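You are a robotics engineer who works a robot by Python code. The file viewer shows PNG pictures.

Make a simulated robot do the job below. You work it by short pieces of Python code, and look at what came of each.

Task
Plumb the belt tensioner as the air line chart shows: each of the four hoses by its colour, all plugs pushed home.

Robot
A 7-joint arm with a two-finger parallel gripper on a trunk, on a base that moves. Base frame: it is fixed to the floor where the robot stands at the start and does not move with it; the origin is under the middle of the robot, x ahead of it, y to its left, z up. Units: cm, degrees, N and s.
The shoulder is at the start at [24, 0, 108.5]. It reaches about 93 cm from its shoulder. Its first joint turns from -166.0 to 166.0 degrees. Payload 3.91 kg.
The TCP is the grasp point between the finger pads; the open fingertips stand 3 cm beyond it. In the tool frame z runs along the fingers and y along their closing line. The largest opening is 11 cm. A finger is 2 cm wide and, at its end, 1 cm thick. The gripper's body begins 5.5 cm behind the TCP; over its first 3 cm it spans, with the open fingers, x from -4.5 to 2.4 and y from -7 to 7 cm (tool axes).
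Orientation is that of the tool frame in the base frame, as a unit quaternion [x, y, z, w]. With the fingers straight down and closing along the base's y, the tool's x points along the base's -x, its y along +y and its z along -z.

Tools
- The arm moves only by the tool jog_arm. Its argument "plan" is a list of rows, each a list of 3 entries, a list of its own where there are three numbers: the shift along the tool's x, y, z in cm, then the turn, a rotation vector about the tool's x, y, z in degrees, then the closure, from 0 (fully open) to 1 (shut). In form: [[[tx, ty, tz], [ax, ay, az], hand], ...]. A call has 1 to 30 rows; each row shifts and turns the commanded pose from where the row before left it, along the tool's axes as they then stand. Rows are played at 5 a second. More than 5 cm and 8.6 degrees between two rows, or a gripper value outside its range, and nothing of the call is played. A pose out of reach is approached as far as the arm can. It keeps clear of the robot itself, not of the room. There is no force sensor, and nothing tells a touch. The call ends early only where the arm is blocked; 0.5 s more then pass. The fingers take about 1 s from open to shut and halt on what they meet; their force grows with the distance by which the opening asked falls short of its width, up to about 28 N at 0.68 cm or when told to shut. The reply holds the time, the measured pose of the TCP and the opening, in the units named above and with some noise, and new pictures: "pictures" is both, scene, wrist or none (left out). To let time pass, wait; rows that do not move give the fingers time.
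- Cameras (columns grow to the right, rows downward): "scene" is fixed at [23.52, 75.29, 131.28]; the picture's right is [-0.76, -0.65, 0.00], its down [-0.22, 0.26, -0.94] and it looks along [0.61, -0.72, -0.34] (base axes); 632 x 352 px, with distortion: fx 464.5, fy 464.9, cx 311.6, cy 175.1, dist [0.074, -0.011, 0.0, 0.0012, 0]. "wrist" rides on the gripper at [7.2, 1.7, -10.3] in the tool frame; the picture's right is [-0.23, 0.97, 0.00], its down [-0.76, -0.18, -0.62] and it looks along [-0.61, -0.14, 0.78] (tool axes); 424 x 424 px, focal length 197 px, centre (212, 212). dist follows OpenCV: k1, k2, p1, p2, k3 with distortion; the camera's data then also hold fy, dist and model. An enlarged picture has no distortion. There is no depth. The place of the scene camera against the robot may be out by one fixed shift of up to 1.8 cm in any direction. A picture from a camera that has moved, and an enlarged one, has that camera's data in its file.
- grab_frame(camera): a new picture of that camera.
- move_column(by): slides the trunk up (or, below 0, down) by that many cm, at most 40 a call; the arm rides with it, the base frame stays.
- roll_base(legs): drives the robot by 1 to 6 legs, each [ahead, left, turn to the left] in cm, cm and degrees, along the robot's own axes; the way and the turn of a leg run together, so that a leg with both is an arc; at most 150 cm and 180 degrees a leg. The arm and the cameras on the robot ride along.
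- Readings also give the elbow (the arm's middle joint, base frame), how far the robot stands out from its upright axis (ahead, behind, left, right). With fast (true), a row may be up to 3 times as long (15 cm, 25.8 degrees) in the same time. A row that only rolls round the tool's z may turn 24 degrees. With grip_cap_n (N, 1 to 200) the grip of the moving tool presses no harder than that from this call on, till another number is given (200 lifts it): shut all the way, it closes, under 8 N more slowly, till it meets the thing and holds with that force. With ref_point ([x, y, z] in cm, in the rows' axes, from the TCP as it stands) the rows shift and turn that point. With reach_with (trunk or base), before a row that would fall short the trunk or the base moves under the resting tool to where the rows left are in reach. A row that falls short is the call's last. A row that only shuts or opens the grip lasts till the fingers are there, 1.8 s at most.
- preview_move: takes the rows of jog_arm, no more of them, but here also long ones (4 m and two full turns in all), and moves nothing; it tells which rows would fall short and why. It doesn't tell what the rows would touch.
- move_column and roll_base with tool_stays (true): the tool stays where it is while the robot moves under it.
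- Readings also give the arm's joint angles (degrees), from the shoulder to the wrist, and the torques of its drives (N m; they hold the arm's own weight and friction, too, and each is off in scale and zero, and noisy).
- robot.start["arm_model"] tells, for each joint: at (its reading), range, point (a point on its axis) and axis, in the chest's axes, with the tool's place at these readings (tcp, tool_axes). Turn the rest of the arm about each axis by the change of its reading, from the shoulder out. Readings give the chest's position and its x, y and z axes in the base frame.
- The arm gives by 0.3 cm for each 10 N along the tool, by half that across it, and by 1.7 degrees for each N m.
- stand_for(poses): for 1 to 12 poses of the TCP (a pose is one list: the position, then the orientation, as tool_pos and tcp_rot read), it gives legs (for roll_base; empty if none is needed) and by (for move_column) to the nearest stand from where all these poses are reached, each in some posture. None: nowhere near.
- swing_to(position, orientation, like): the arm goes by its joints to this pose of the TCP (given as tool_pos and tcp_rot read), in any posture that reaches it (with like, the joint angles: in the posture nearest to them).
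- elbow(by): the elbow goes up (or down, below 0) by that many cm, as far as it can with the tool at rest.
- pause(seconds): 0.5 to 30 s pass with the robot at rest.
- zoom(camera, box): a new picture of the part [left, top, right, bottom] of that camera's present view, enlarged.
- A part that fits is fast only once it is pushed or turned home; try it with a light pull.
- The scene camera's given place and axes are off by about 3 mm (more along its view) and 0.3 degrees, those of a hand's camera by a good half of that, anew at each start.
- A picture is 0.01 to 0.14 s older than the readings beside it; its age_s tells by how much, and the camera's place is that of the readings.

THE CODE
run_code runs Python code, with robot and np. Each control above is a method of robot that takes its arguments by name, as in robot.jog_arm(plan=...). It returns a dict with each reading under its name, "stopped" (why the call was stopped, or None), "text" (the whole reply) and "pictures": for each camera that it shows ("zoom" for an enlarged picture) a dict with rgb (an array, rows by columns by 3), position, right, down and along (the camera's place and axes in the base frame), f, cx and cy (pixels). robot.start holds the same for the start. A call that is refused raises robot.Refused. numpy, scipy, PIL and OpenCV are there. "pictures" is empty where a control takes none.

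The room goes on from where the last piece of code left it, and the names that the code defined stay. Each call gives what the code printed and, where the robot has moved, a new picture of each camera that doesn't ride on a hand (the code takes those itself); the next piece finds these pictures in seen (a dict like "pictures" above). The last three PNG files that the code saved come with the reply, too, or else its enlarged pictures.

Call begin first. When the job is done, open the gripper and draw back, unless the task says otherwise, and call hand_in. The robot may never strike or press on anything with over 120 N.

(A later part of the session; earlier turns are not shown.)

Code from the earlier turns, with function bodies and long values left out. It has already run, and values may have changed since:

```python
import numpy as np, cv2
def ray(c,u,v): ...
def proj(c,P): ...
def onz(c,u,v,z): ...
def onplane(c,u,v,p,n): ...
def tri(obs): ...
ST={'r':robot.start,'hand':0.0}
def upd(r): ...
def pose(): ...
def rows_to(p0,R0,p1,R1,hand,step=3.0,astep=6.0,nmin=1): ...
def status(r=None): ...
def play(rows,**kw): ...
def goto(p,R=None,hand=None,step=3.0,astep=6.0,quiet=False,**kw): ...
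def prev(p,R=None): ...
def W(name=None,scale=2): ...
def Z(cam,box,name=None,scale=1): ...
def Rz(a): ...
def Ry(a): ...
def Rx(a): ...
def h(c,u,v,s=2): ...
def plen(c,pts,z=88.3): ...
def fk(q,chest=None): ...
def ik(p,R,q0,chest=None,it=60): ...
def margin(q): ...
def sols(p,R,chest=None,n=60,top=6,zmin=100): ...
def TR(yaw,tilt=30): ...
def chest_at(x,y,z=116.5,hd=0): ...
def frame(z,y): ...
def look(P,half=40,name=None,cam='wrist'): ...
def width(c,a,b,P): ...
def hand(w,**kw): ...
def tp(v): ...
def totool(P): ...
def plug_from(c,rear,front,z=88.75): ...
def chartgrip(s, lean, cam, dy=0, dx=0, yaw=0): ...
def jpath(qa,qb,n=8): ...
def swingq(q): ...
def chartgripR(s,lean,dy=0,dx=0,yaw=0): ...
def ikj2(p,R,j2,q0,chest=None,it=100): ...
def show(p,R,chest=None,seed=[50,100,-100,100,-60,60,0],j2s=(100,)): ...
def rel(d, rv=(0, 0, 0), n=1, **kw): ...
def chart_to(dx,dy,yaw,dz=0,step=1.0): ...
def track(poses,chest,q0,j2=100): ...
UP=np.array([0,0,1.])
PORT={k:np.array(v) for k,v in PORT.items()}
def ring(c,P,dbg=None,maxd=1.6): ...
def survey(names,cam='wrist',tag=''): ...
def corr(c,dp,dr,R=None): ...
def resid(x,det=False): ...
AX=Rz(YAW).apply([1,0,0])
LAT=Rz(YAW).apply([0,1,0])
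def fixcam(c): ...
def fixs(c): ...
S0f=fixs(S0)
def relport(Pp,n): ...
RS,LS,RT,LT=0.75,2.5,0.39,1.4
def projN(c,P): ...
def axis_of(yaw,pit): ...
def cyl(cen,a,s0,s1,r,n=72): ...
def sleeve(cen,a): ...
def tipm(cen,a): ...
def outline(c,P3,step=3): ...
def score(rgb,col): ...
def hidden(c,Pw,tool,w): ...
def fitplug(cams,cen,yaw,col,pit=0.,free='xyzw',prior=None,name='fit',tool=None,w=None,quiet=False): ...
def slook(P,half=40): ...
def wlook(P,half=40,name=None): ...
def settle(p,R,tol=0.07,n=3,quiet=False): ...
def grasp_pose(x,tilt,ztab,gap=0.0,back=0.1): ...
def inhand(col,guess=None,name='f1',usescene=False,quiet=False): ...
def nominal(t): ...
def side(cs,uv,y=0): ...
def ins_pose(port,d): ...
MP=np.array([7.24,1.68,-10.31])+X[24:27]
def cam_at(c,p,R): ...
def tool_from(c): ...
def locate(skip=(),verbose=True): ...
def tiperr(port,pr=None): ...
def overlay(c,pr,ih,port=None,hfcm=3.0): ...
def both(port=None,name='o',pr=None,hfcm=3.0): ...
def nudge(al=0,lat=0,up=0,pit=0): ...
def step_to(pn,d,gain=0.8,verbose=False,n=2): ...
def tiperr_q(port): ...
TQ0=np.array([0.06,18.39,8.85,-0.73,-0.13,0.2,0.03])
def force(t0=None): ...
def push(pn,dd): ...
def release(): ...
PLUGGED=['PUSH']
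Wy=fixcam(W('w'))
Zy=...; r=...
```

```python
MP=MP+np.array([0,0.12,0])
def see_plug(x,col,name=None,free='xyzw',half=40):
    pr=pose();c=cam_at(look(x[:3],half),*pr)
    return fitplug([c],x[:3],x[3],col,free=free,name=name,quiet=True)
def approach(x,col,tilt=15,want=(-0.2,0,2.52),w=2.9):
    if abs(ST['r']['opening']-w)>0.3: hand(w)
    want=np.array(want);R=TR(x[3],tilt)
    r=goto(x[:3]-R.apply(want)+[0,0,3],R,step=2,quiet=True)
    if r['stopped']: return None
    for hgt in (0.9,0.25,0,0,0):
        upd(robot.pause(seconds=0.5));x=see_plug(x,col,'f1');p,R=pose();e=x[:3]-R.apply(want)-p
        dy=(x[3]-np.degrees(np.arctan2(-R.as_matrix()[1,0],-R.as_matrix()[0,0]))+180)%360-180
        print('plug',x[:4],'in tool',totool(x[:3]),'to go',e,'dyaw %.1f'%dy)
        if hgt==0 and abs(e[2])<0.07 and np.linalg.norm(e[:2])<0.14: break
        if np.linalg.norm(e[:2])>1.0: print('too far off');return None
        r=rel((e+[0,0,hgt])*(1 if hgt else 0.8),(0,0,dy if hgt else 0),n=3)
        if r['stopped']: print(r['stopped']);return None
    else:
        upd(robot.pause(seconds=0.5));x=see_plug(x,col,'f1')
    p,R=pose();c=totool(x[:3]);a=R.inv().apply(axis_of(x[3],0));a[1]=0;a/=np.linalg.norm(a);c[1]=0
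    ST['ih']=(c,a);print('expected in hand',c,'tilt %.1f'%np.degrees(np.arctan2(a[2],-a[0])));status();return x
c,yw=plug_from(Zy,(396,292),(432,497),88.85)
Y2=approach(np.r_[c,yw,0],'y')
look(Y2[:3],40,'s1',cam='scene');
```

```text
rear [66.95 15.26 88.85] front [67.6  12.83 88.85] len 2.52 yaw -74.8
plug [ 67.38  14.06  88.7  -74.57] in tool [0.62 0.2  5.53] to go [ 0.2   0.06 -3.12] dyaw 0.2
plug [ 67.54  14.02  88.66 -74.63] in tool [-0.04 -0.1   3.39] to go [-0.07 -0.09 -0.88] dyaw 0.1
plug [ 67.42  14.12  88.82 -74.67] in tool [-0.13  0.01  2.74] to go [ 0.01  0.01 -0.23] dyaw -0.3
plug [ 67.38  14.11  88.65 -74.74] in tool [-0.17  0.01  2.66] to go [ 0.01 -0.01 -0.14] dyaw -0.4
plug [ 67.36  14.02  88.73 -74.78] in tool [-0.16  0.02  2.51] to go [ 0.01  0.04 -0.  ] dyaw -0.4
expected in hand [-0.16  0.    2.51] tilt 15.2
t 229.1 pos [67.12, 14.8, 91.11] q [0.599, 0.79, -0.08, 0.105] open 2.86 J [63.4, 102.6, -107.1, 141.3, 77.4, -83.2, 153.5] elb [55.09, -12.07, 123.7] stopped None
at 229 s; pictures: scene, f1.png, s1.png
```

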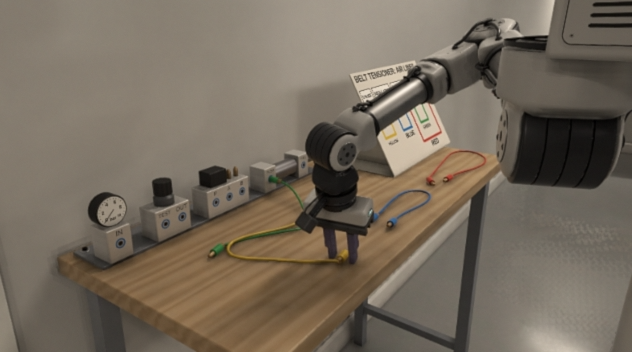

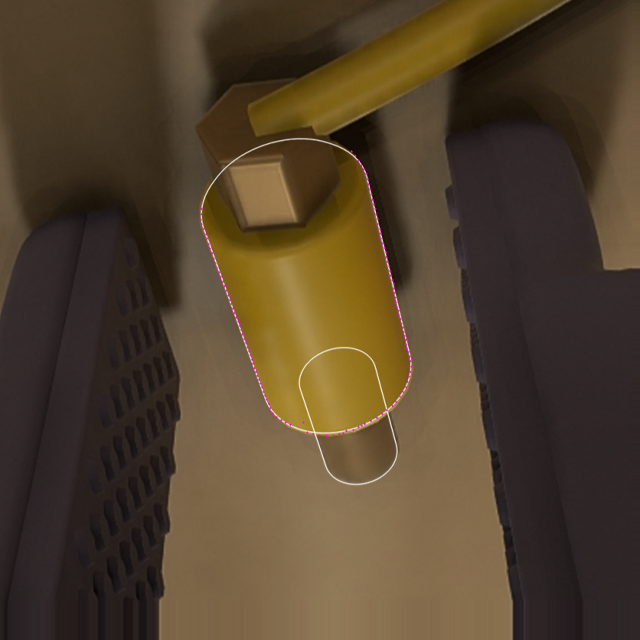

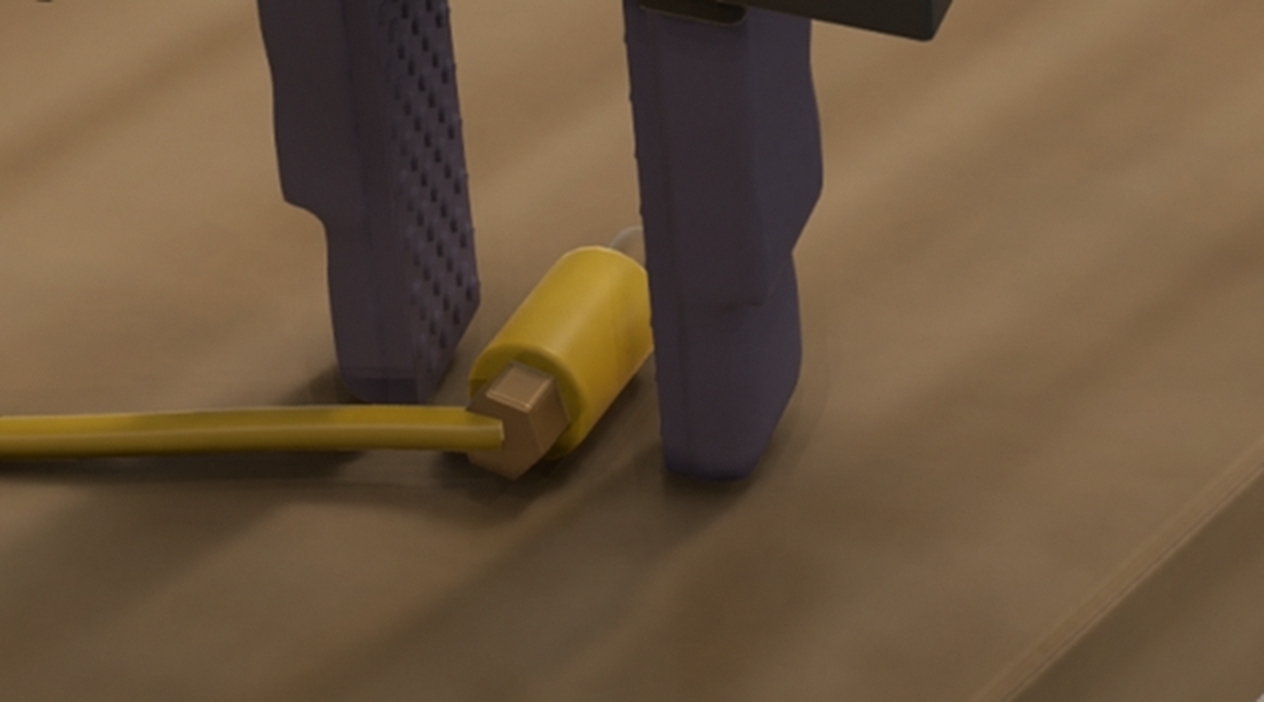

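```python
status(hand(0))
status(rel([0,0,2],n=2));upd(robot.pause(seconds=0.5))
both(None,'o',pr=pose())
goto([72,19,104],TR(-70,10),step=2)
goto([79,26,111],TR(-50,5),step=2)
look([80,20,98],120,'s0',cam='scene')
goto([78,29,112],TR(35,5),step=2,astep=8)
look([80,20,98],120,'s1',cam='scene');
```

```text
t 229.9 pos [67.08, 14.81, 91.11] q [0.599, 0.79, -0.08, 0.105] open 1.36 J [63.4, 102.6, -107.1, 141.3, 77.5, -83.2, 153.5] elb [55.09, -12.07, 123.7] stopped None
t 230.7 pos [67.16, 14.81, 92.89] q [0.599, 0.79, -0.08, 0.105] open 1.36 J [64.4, 104.4, -104.0, 141.8, 80.7, -83.6, 152.5] elb [54.22, -11.85, 125.28] stopped None
t 233.0 pos [71.93, 19.06, 104.23] q [0.573, 0.815, -0.05, 0.071] open 1.36 J [61.6, 109.1, -85.1, 131.6, 101.2, -88.7, 140.7] elb [55.16, -9.97, 129.02] stopped None
t 234.6 pos [79.0, 26.03, 111.08] q [0.42, 0.906, -0.019, 0.039] open 1.36 J [47.9, 109.2, -79.8, 113.2, 107.3, -93.7, 117.2] elb [61.14, -4.52, 129.39] stopped None
t 237.3 pos [78.17, 28.86, 111.88] q [-0.3, 0.953, 0.014, 0.042] open 1.36 J [45.5, 99.5, -71.9, 114.7, 103.5, -98.0, 37.6] elb [63.37, -4.64, 124.01] stopped None
at 237 s; pictures: scene, o.png, s0.png, s1.png
```

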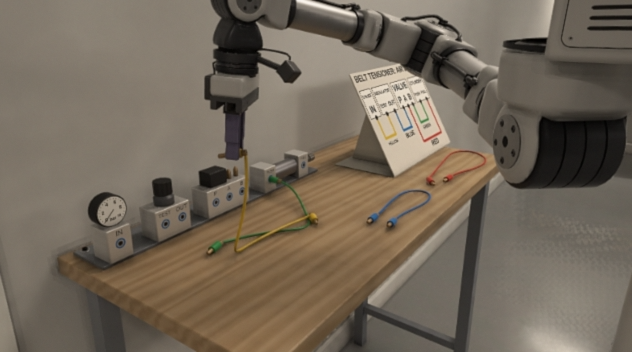

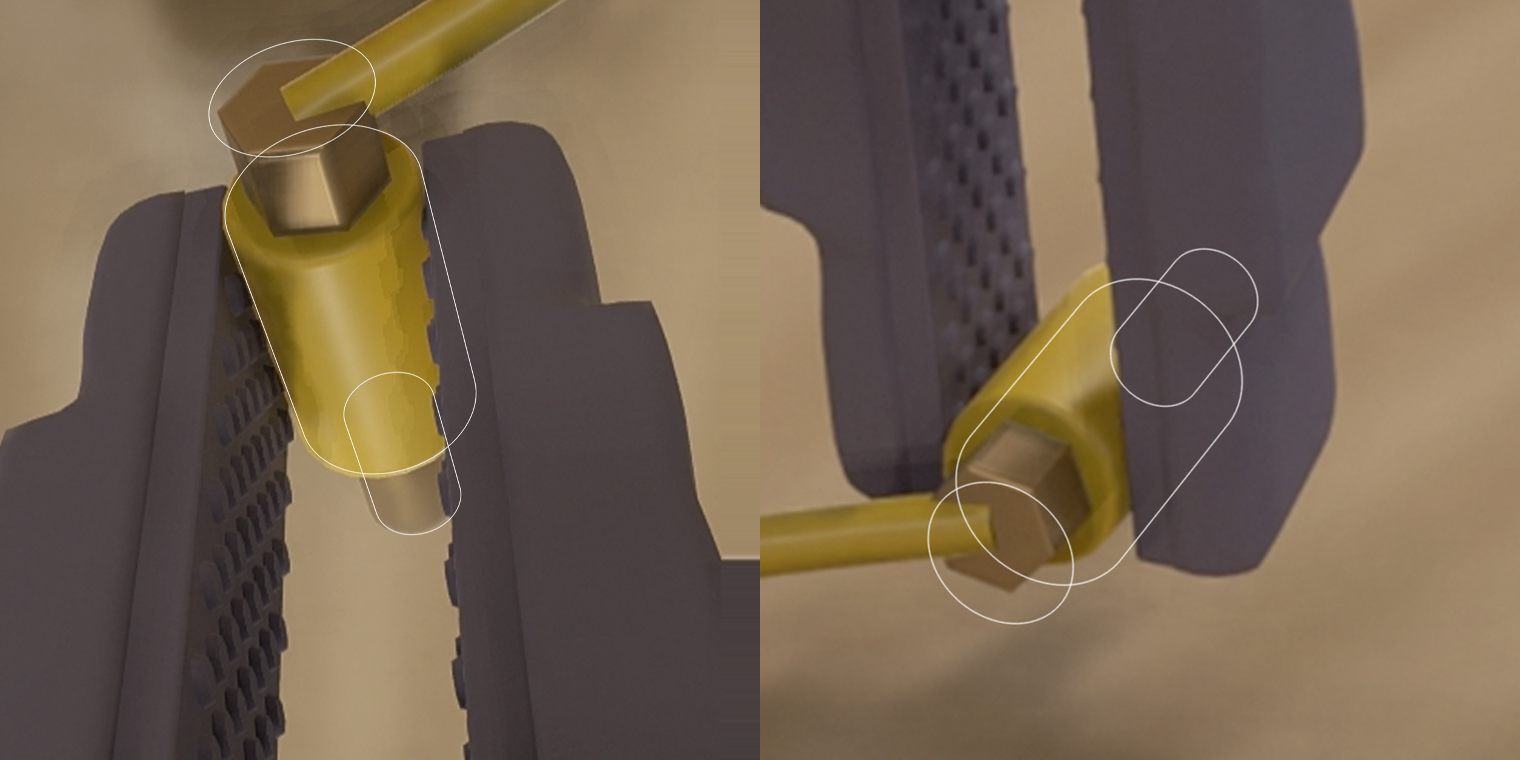

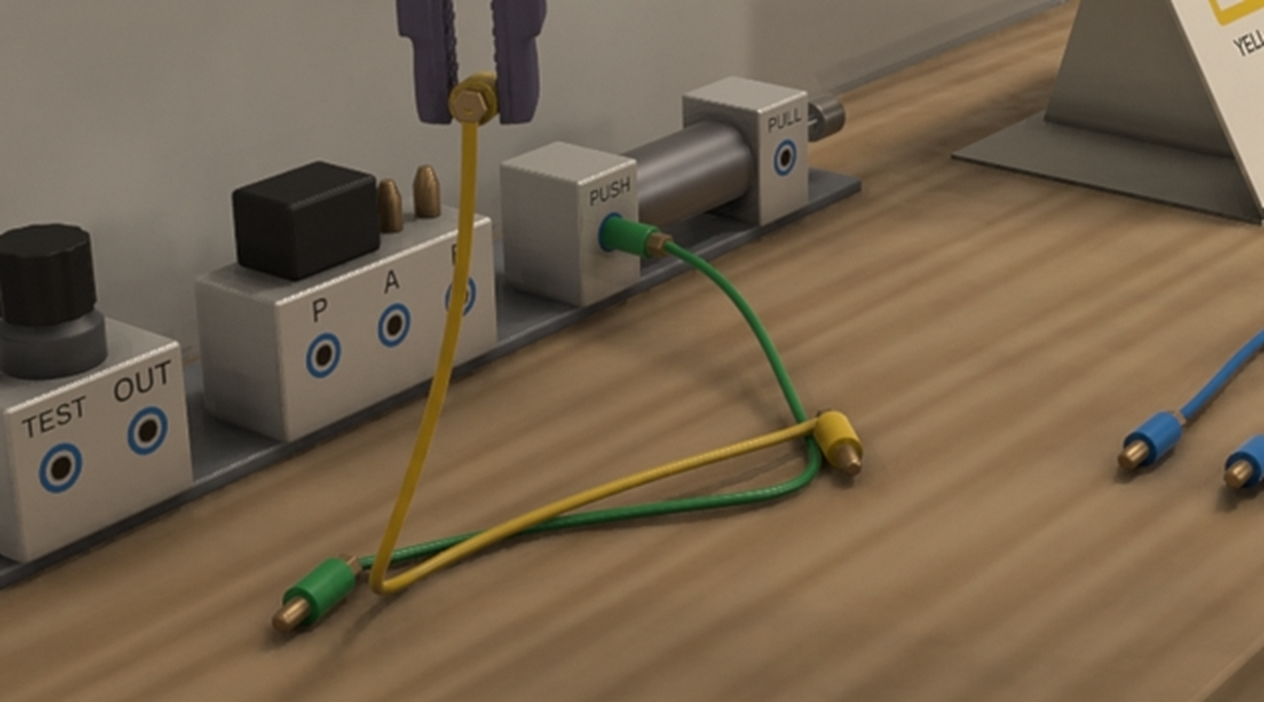

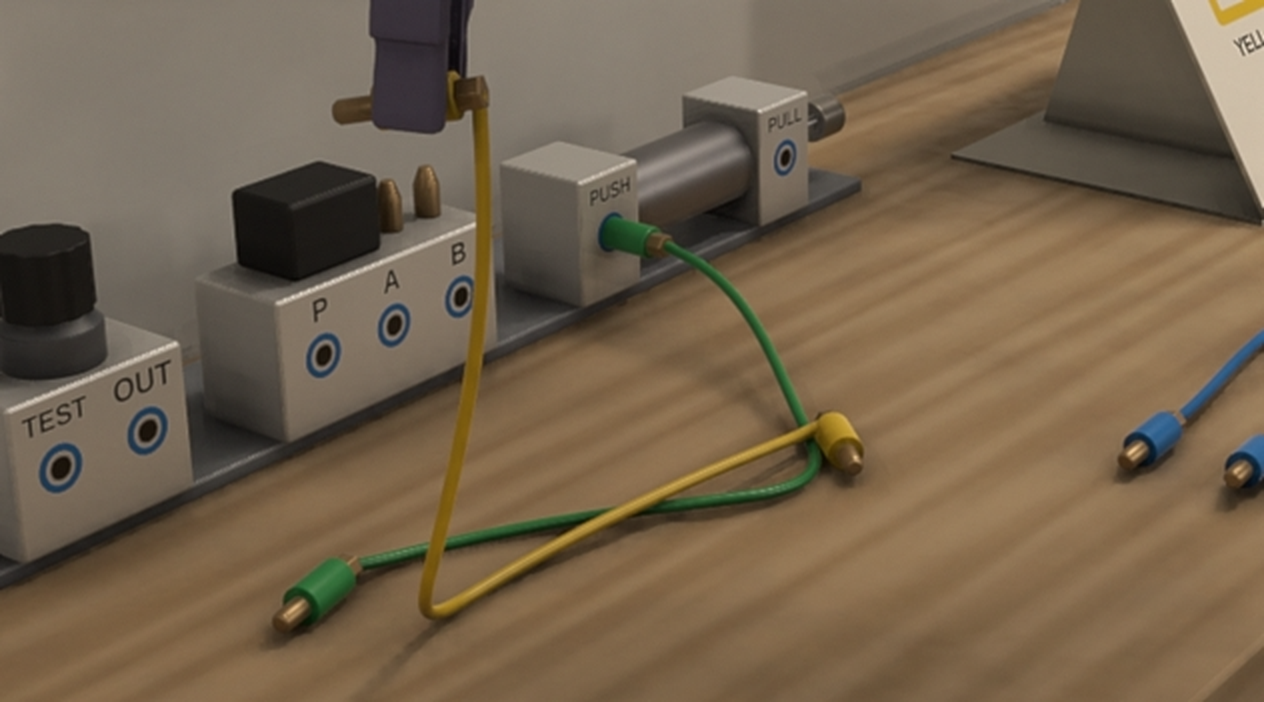

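```python
r=prev([61,42,114],TR(45,5))
goto([70,35,113],TR(45,5),step=1.5)
look([78,20,98],130,'s0',cam='scene')
goto([65,39,114],TR(45,5),step=1.2)
look([78,20,98],130,'s1',cam='scene');
```

```text
every row is in reach
t 239.0 pos [70.09, 34.95, 112.91] q [-0.381, 0.924, 0.016, 0.04] open 1.36 J [39.3, 102.1, -68.8, 124.1, 108.5, -96.6, 44.1] elb [65.39, -1.32, 125.68] stopped None
t 241.3 pos [64.8, 39.11, 114.11] q [-0.381, 0.924, 0.016, 0.04] open 1.36 J [32.8, 106.2, -66.9, 127.1, 112.8, -94.8, 54.7] elb [66.52, 2.32, 128.21] stopped None
at 242 s; pictures: scene, s0.png, s1.png
```

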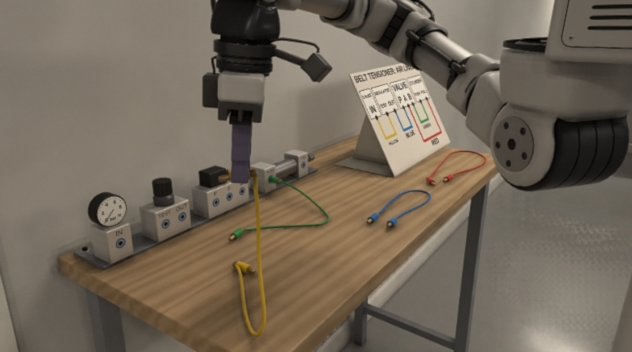

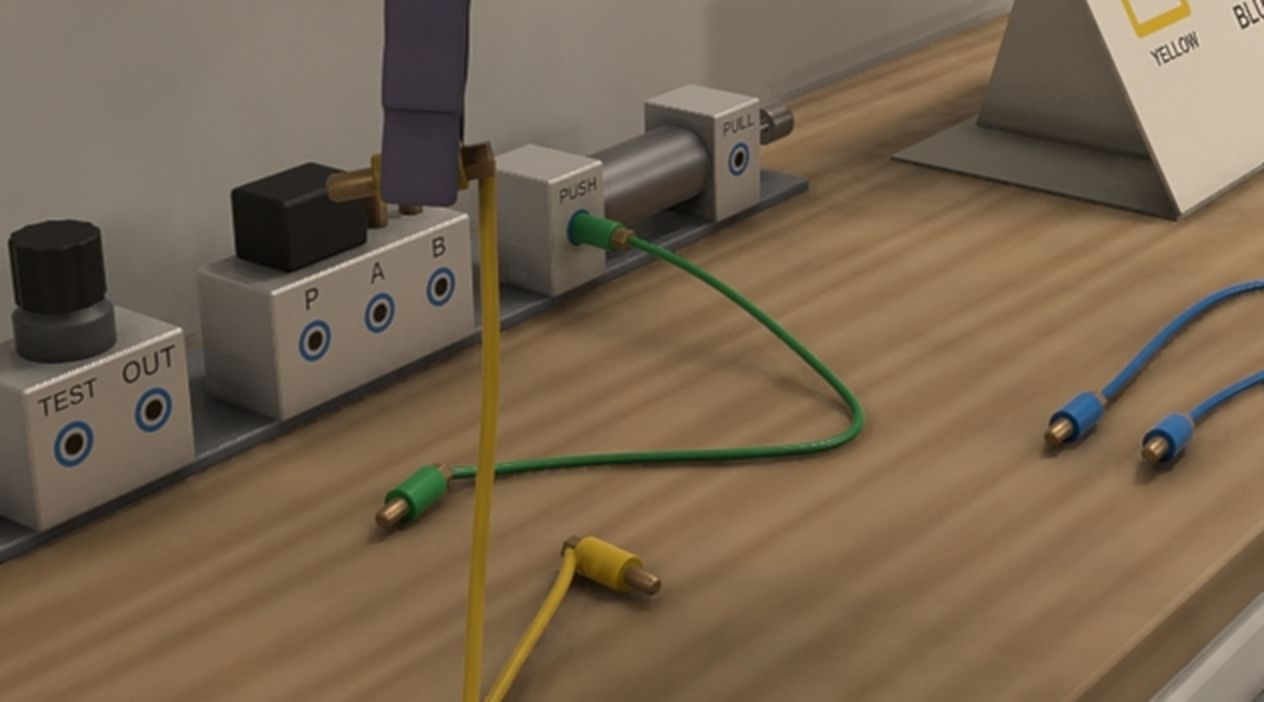

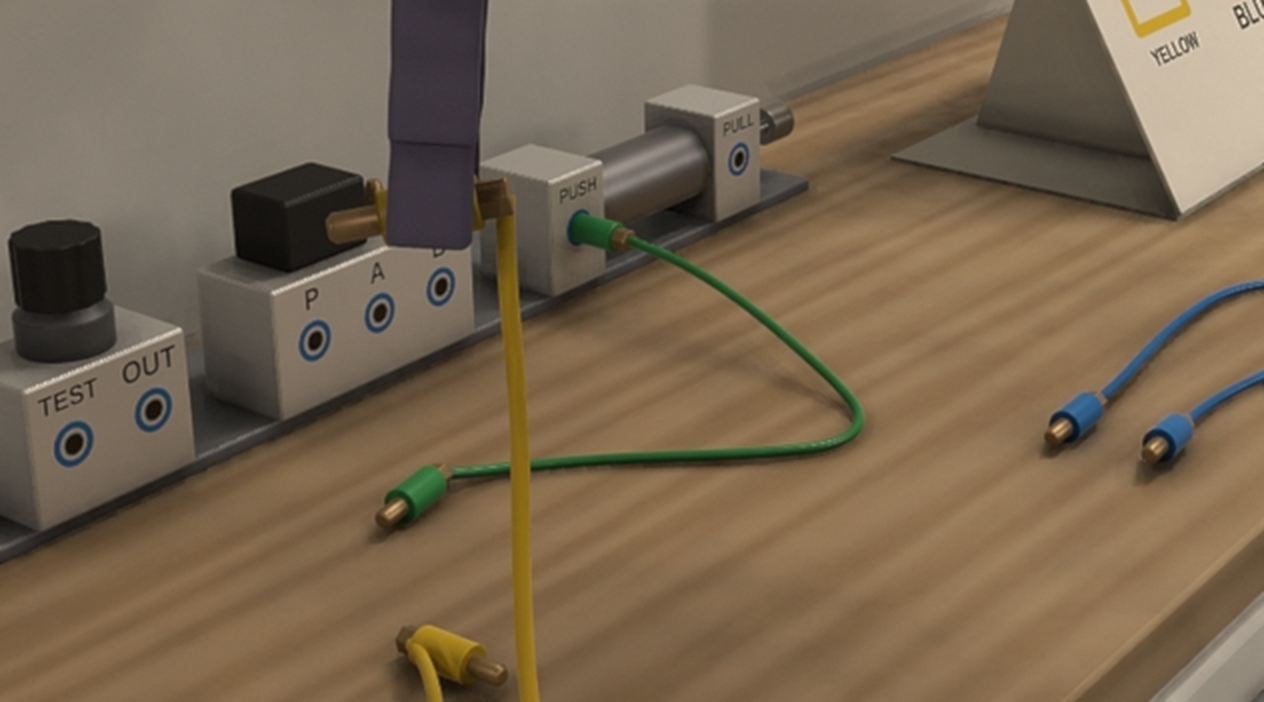

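```python
upd(robot.pause(seconds=0.5));both(None,'o',pr=pose())
goto([76,39,109],TR(25,10),step=1.5)
look([80,30,95],130,'s0',cam='scene')
goto([86,39,100],TR(8,15),step=1.5)
look([80,30,92],110,'s1',cam='scene');
```

```text
t 244.4 pos [76.22, 39.11, 108.98] q [-0.218, 0.972, 0.019, 0.087] open 1.36 J [33.2, 103.7, -78.8, 116.9, 98.4, -88.7, 60.6] elb [66.93, 2.33, 125.96] stopped None
t 246.7 pos [85.71, 38.96, 99.96] q [-0.067, 0.989, 0.012, 0.129] open 1.36 J [29.2, 97.5, -91.6, 105.8, 82.7, -80.8, 70.5] elb [68.91, 3.99, 121.39] stopped None
at 247 s; pictures: scene, o.png, s0.png, s1.png
```

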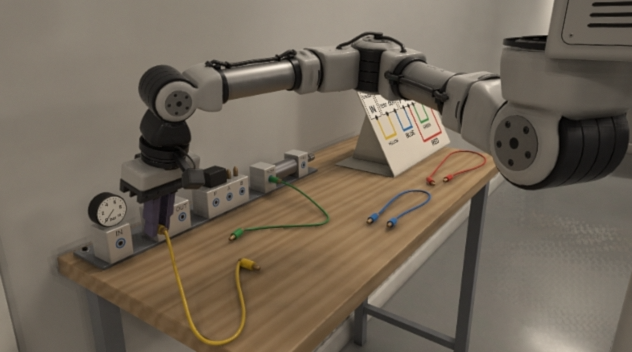

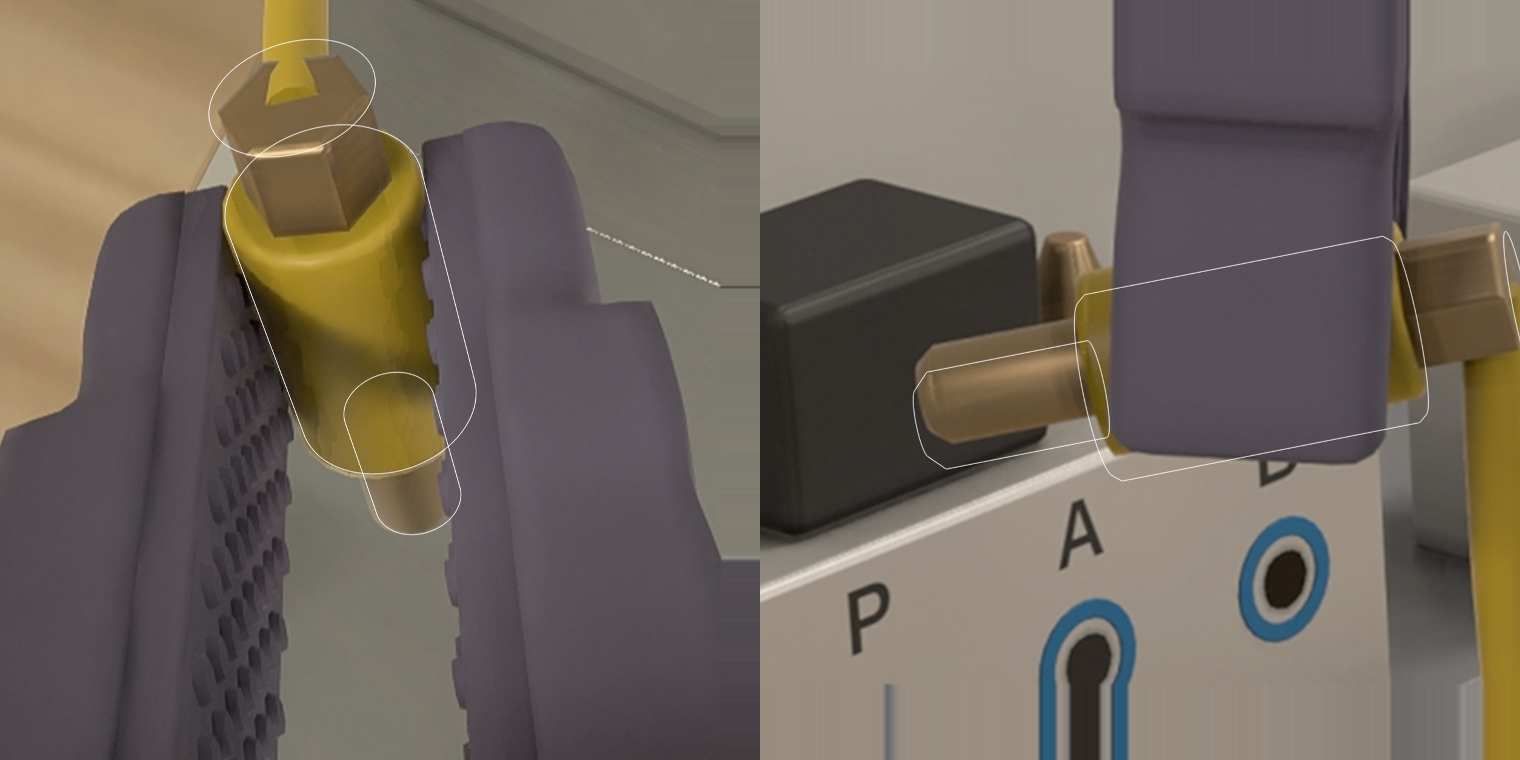

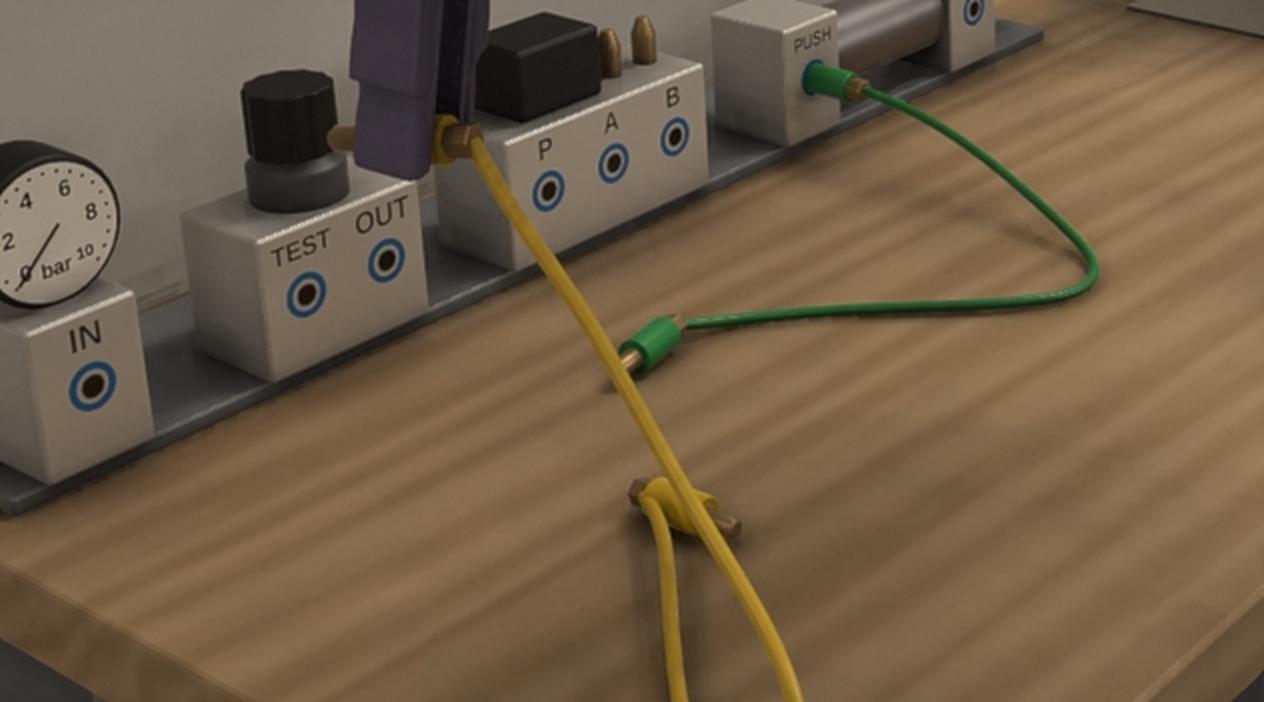

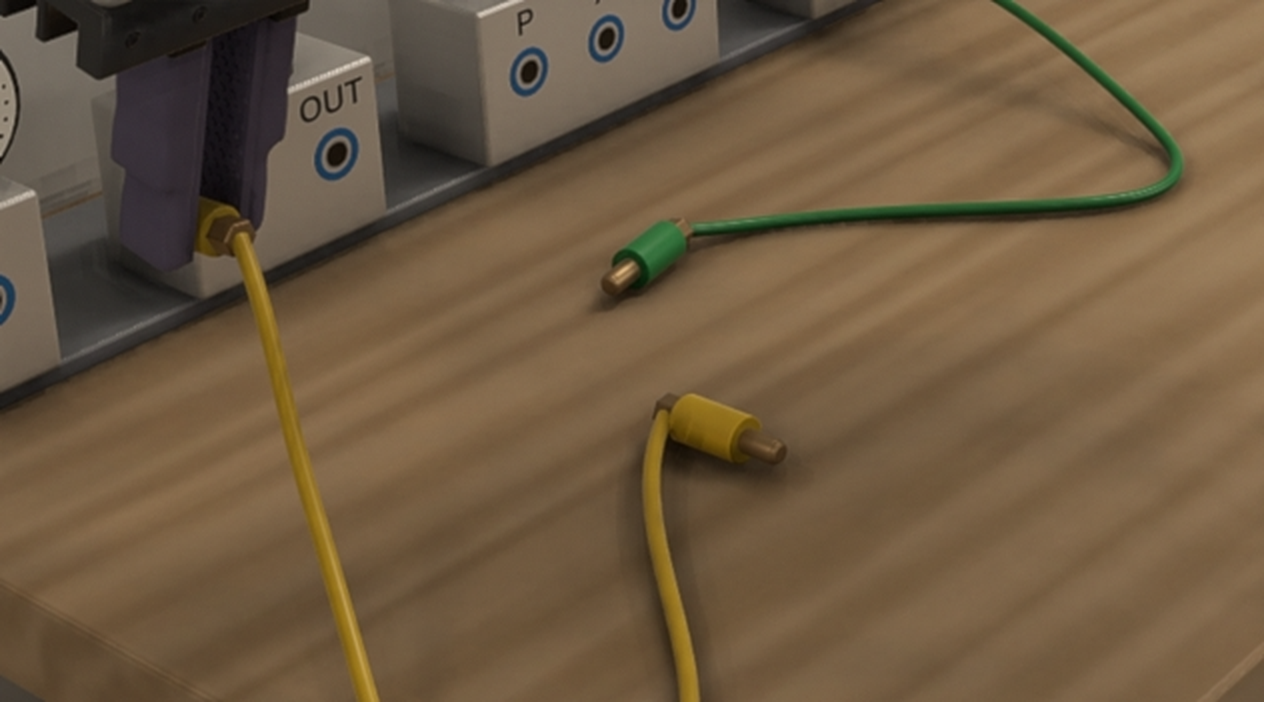

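```python
def preinsert(pn):
    port=PORT[pn]
    p,R=ins_pose(port,2.6);r=goto(p,R,step=1.5,quiet=True)
    if r['stopped']: return
    p,R=ins_pose(port,1.6);r=goto(p,R,step=0.5);upd(robot.pause(seconds=0.5))
    locate(skip=[pn]+PLUGGED);tiperr(port)
    step_to(pn,-1.1);both(port)
preinsert('IN')
look(PORT['IN']+[-1,0,6],55,'s1',cam='scene');W('w');
```

```text
t 248.7 pos [91.56, 40.02, 94.63] q [-0.046, 0.99, 0.004, 0.131] open 1.36 J [23.1, 93.6, -96.6, 92.4, 79.4, -77.3, 66.4] elb [70.4, 7.66, 118.12] stopped None
rings [('TEST', np.float64(0.938)), ('OUT', np.float64(0.938)), ('P', np.float64(0.937))] res [-0.    0.01  0.01 -0.   -0.   -0.01] vis-read [ 0.02 -0.08  0.01]
  tip rel port: along -1.57 lat 0.04 up 0.05 | yaw -0.3 pitch -0.1
aim -1.10  tip rel port: along -1.17 lat -0.03 up 0.06 | yaw -0.2 pitch -0.1
at 250 s; pictures: scene, o.png, s1.png, w.png
```

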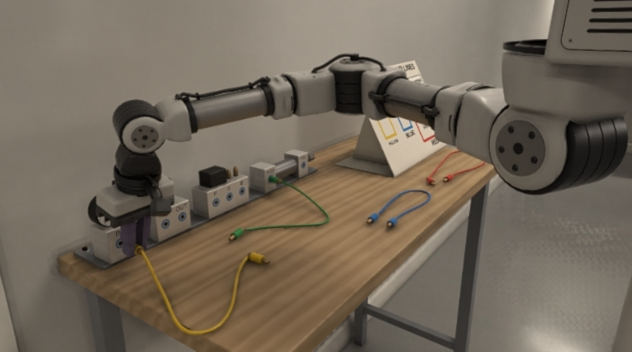

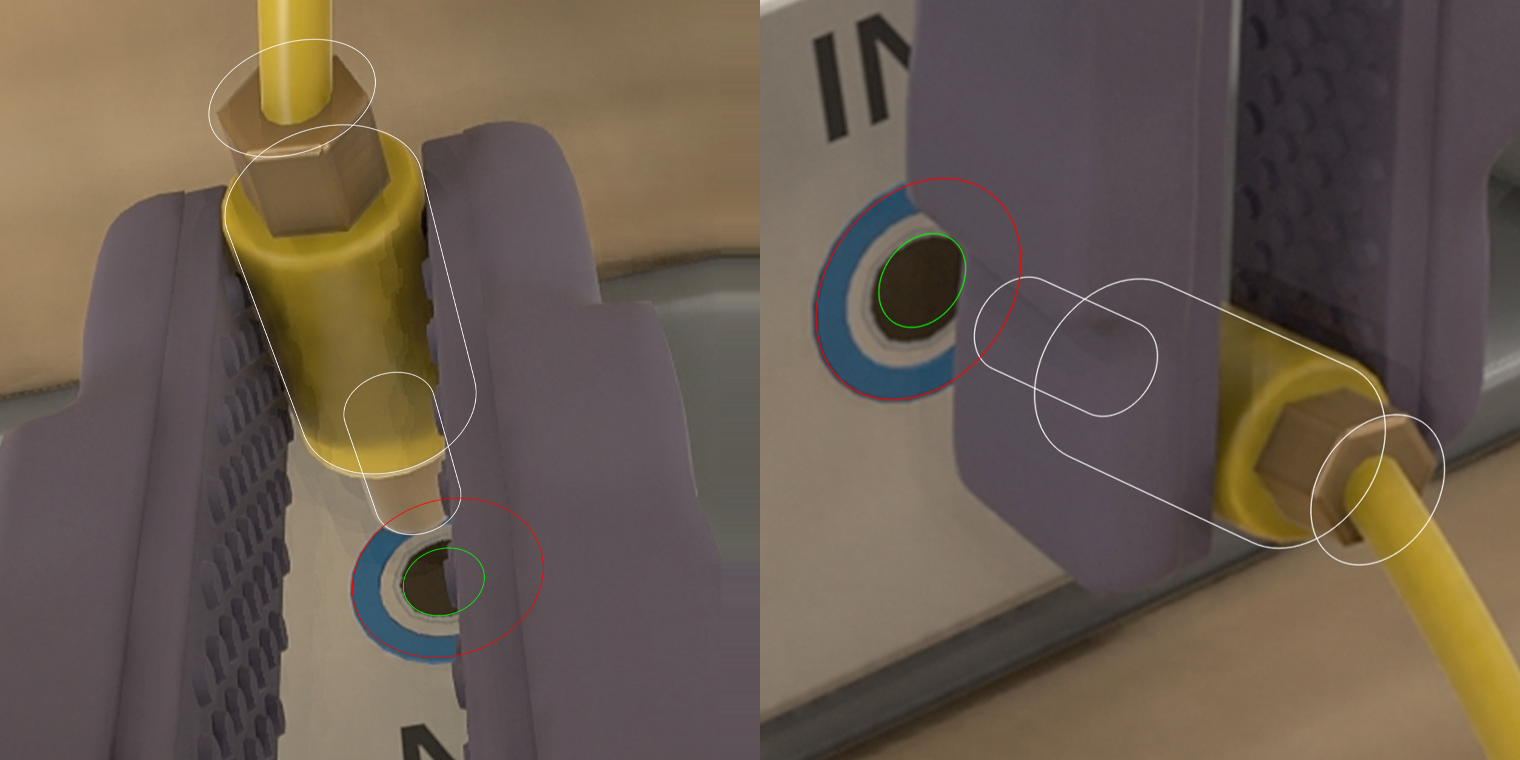

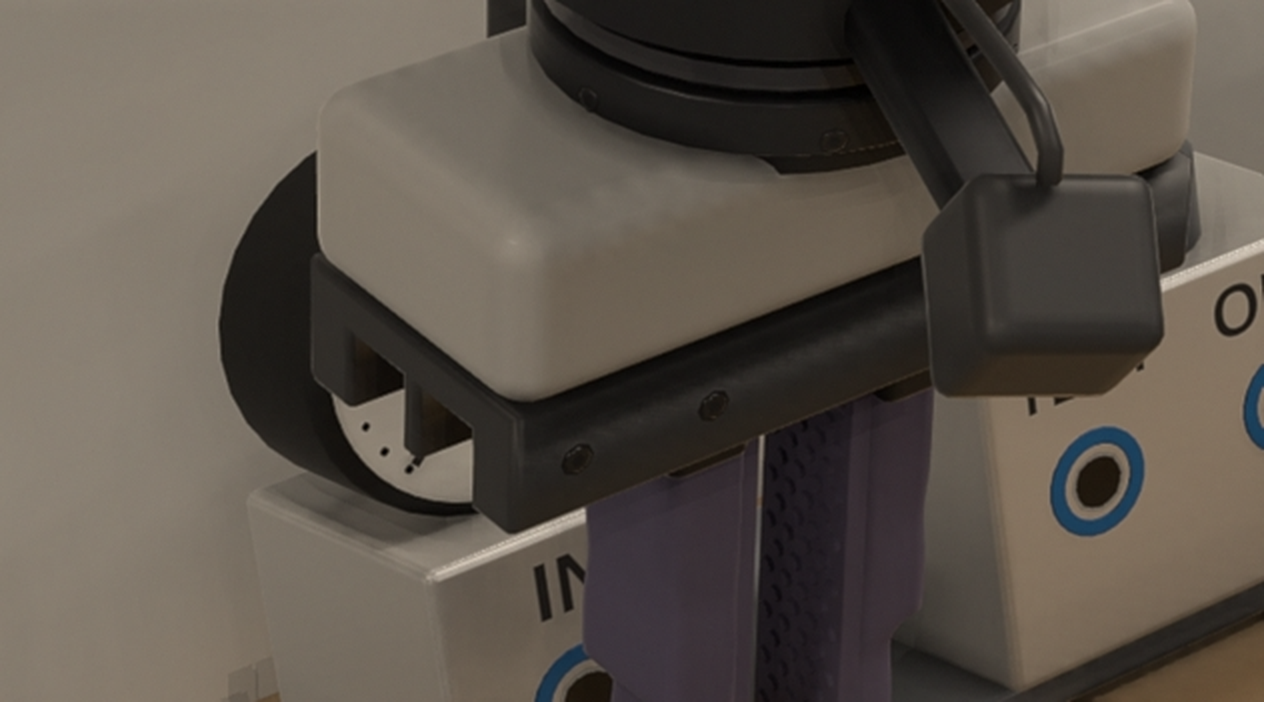

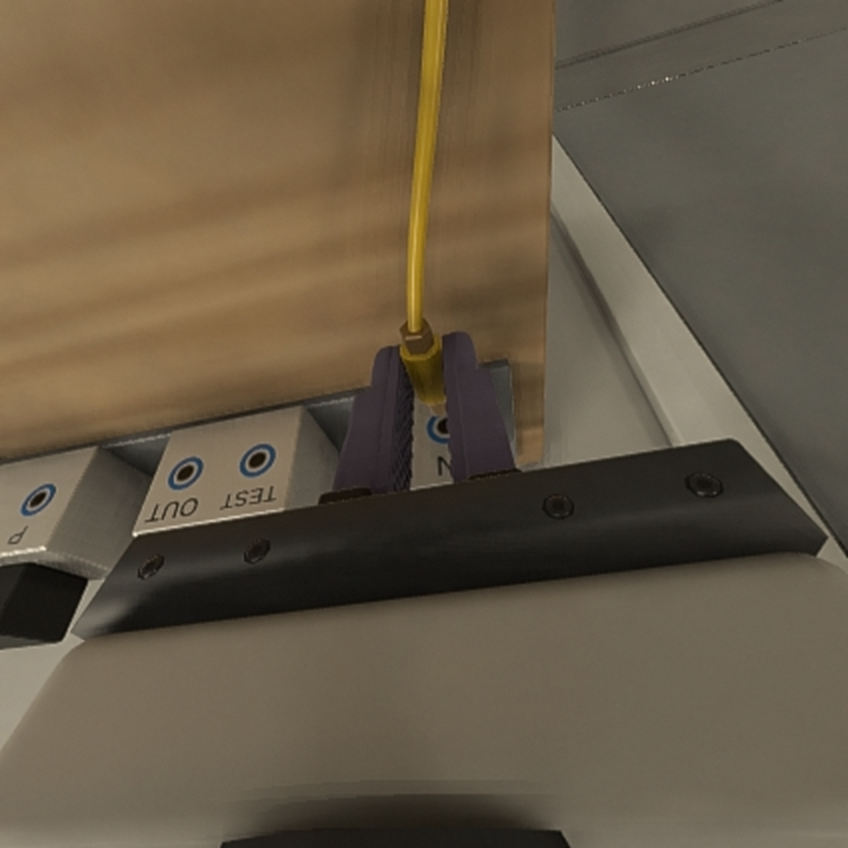

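```python
nudge(0,-0.02,0.04)
def pitch_about_tip(a):
    ih=ST['ih'];tip=(ih[0]+ih[1]*(LS/2+LT));R=pose()[1];rv=R.inv().apply(-LAT*a)
    upd(robot.jog_arm(plan=[[[0,0,0],rv.tolist(),ST['hand']]],ref_point=tip.tolist()));upd(robot.pause(seconds=0.5))
def to_mouth(pn):
    global TQ0
    locate(skip=[pn]+PLUGGED,verbose=False);tiperr(PORT[pn])
    for d in (-0.8,-0.5,-0.25): e=step_to(pn,d)
    for k in range(2):
        if np.hypot(e[1],e[2])>0.07: e=step_to(pn,e[0]+0.04,gain=0.7)
    TQ0=np.array(ST['r']['joint torques']);return np.hypot(e[1],e[2])<0.09
def enter(pn):
    for d in (0.1,0.4,0.7):
        e=step_to(pn,d,gain=0.5);F=force();print('    F',F)
        if d-e[0]>0.25 or F[0]>9: print('resists early');return False
    return True
def home(pn):
    last=None
    for k in range(10):
        e,F=push(pn,0.3 if k<3 else 0.2)
        if F[0]>20: break
    return e,F
pitch_about_tip(1.5)
ok=to_mouth('IN') and enter('IN')
both(PORT['IN']);print(ok)
```

```text
tip rel port: along -1.14 lat -0.07 up 0.14 | yaw -0.3 pitch 1.4
aim -0.80  tip rel port: along -0.81 lat -0.05 up 0.03 | yaw -0.3 pitch 1.3
aim -0.50  tip rel port: along -0.39 lat -0.02 up -0.05 | yaw -0.2 pitch 1.3
aim -0.25  tip rel port: along -0.33 lat 0.01 up 0.00 | yaw -0.1 pitch 1.4
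aim 0.10  tip rel port: along 0.13 lat 0.03 up 0.05 | yaw -0.3 pitch 1.4
    F [-0.    0.    0.33]
aim 0.40  tip rel port: along 0.38 lat -0.03 up 0.01 | yaw -0.2 pitch 1.3
    F [0.35 0.42 0.92]
aim 0.70  tip rel port: along 0.59 lat -0.04 up -0.06 | yaw -0.3 pitch 1.1
    F [4.16 2.2  1.7 ]
True
at 259 s; pictures: scene, o.png
```

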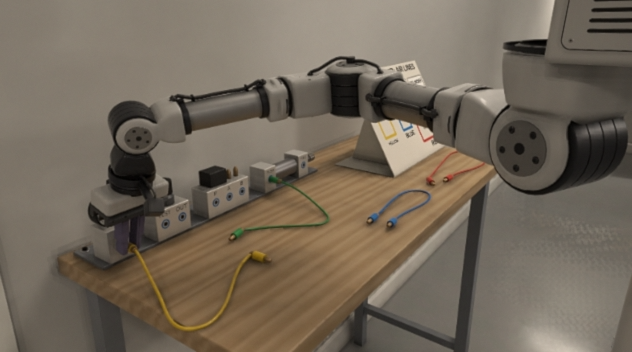

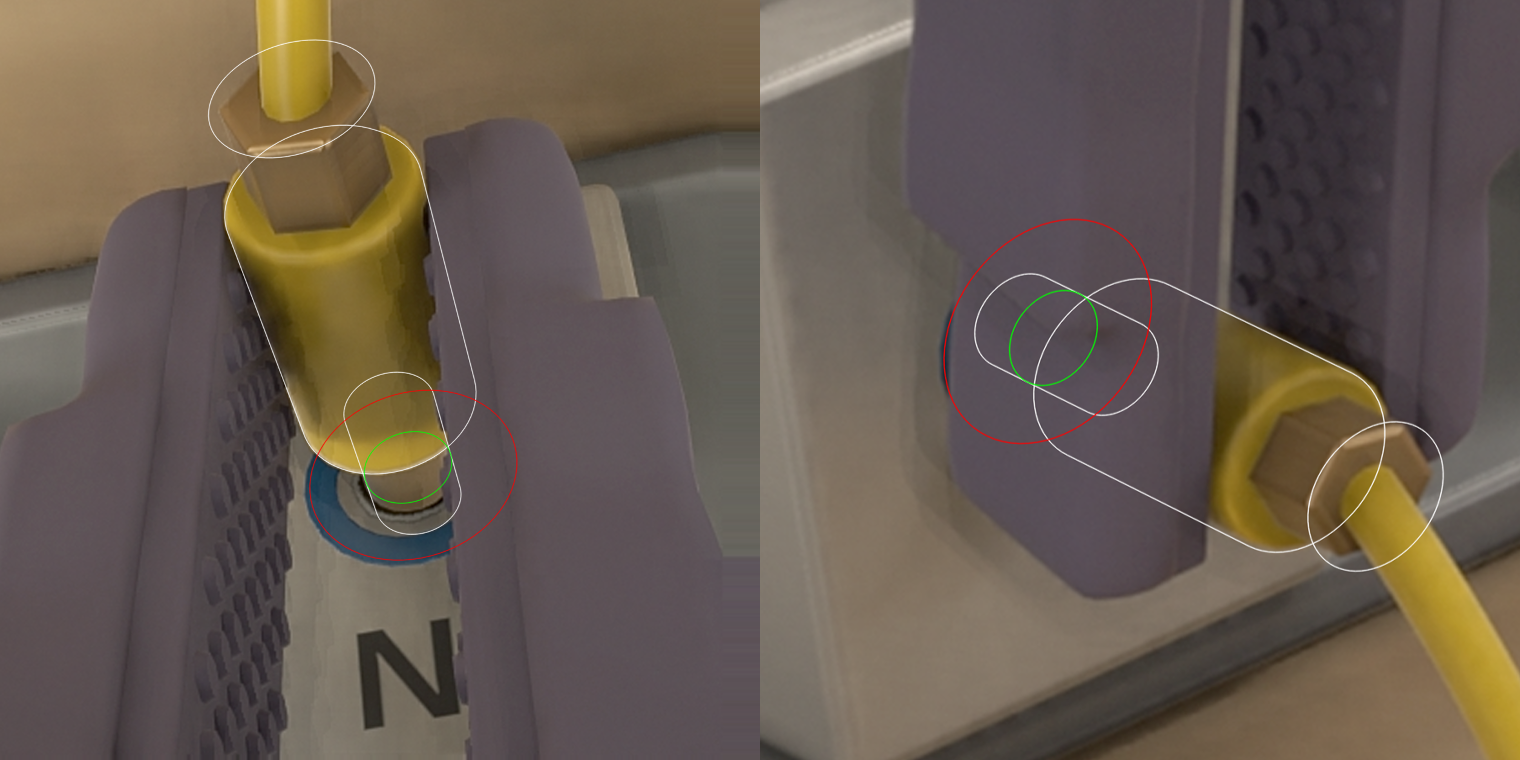

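```python
def pulltest(pn):
    for i in range(8):
        e,F=push(pn,-0.3 if force()[0]>8 else -0.2)
        if F[0]<-4: break
    return e,F
e1,F=home('IN');both(PORT['IN'],'o0')
e2,F=pulltest('IN');both(PORT['IN'])
```

```text
cmd +0.30  tip rel port: along 0.79 lat -0.05 up -0.04 | yaw -0.3 pitch 1.3
    F [3.09 1.85 1.13]
cmd +0.30  tip rel port: along 0.99 lat -0.05 up -0.07 | yaw -0.2 pitch 0.8
    F [7.36 2.71 0.15]
cmd +0.30  tip rel port: along 1.16 lat -0.06 up -0.08 | yaw -0.4 pitch 0.5
    F [12.92  4.56  0.26]
cmd +0.20  tip rel port: along 1.18 lat -0.04 up -0.07 | yaw -0.3 pitch 0.4
    F [14.32  4.9   0.48]
cmd +0.20  tip rel port: along 1.52 lat -0.03 up -0.04 | yaw -0.2 pitch 0.6
    F [11.34  3.98  0.8 ]
cmd +0.20  tip rel port: along 1.61 lat -0.06 up -0.08 | yaw -0.3 pitch 0.3
    F [15.28  4.39  0.57]
cmd +0.20  tip rel port: along 1.64 lat -0.07 up -0.11 | yaw -0.2 pitch 0.0
    F [21.97  5.18  0.67]
cmd -0.30  tip rel port: along 1.62 lat -0.06 up -0.08 | yaw -0.2 pitch 0.3
    F [15.4   4.42  1.11]
cmd -0.30  tip rel port: along 1.58 lat -0.04 up -0.04 | yaw -0.2 pitch 0.8
    F [5.73 2.65 1.18]
cmd -0.20  tip rel port: along 1.59 lat -0.05 up -0.06 | yaw -0.2 pitch 1.3
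    F [0.25 0.94 0.48]
cmd -0.20  tip rel port: along 1.57 lat -0.04 up -0.04 | yaw -0.2 pitch 1.4
    F [-3.39  0.38  2.2 ]
cmd -0.20  tip rel port: along 1.59 lat -0.06 up -0.04 | yaw -0.3 pitch 1.8
    F [-7.6   1.14  0.84]
at 272 s; pictures: scene, o0.png, o.png
```

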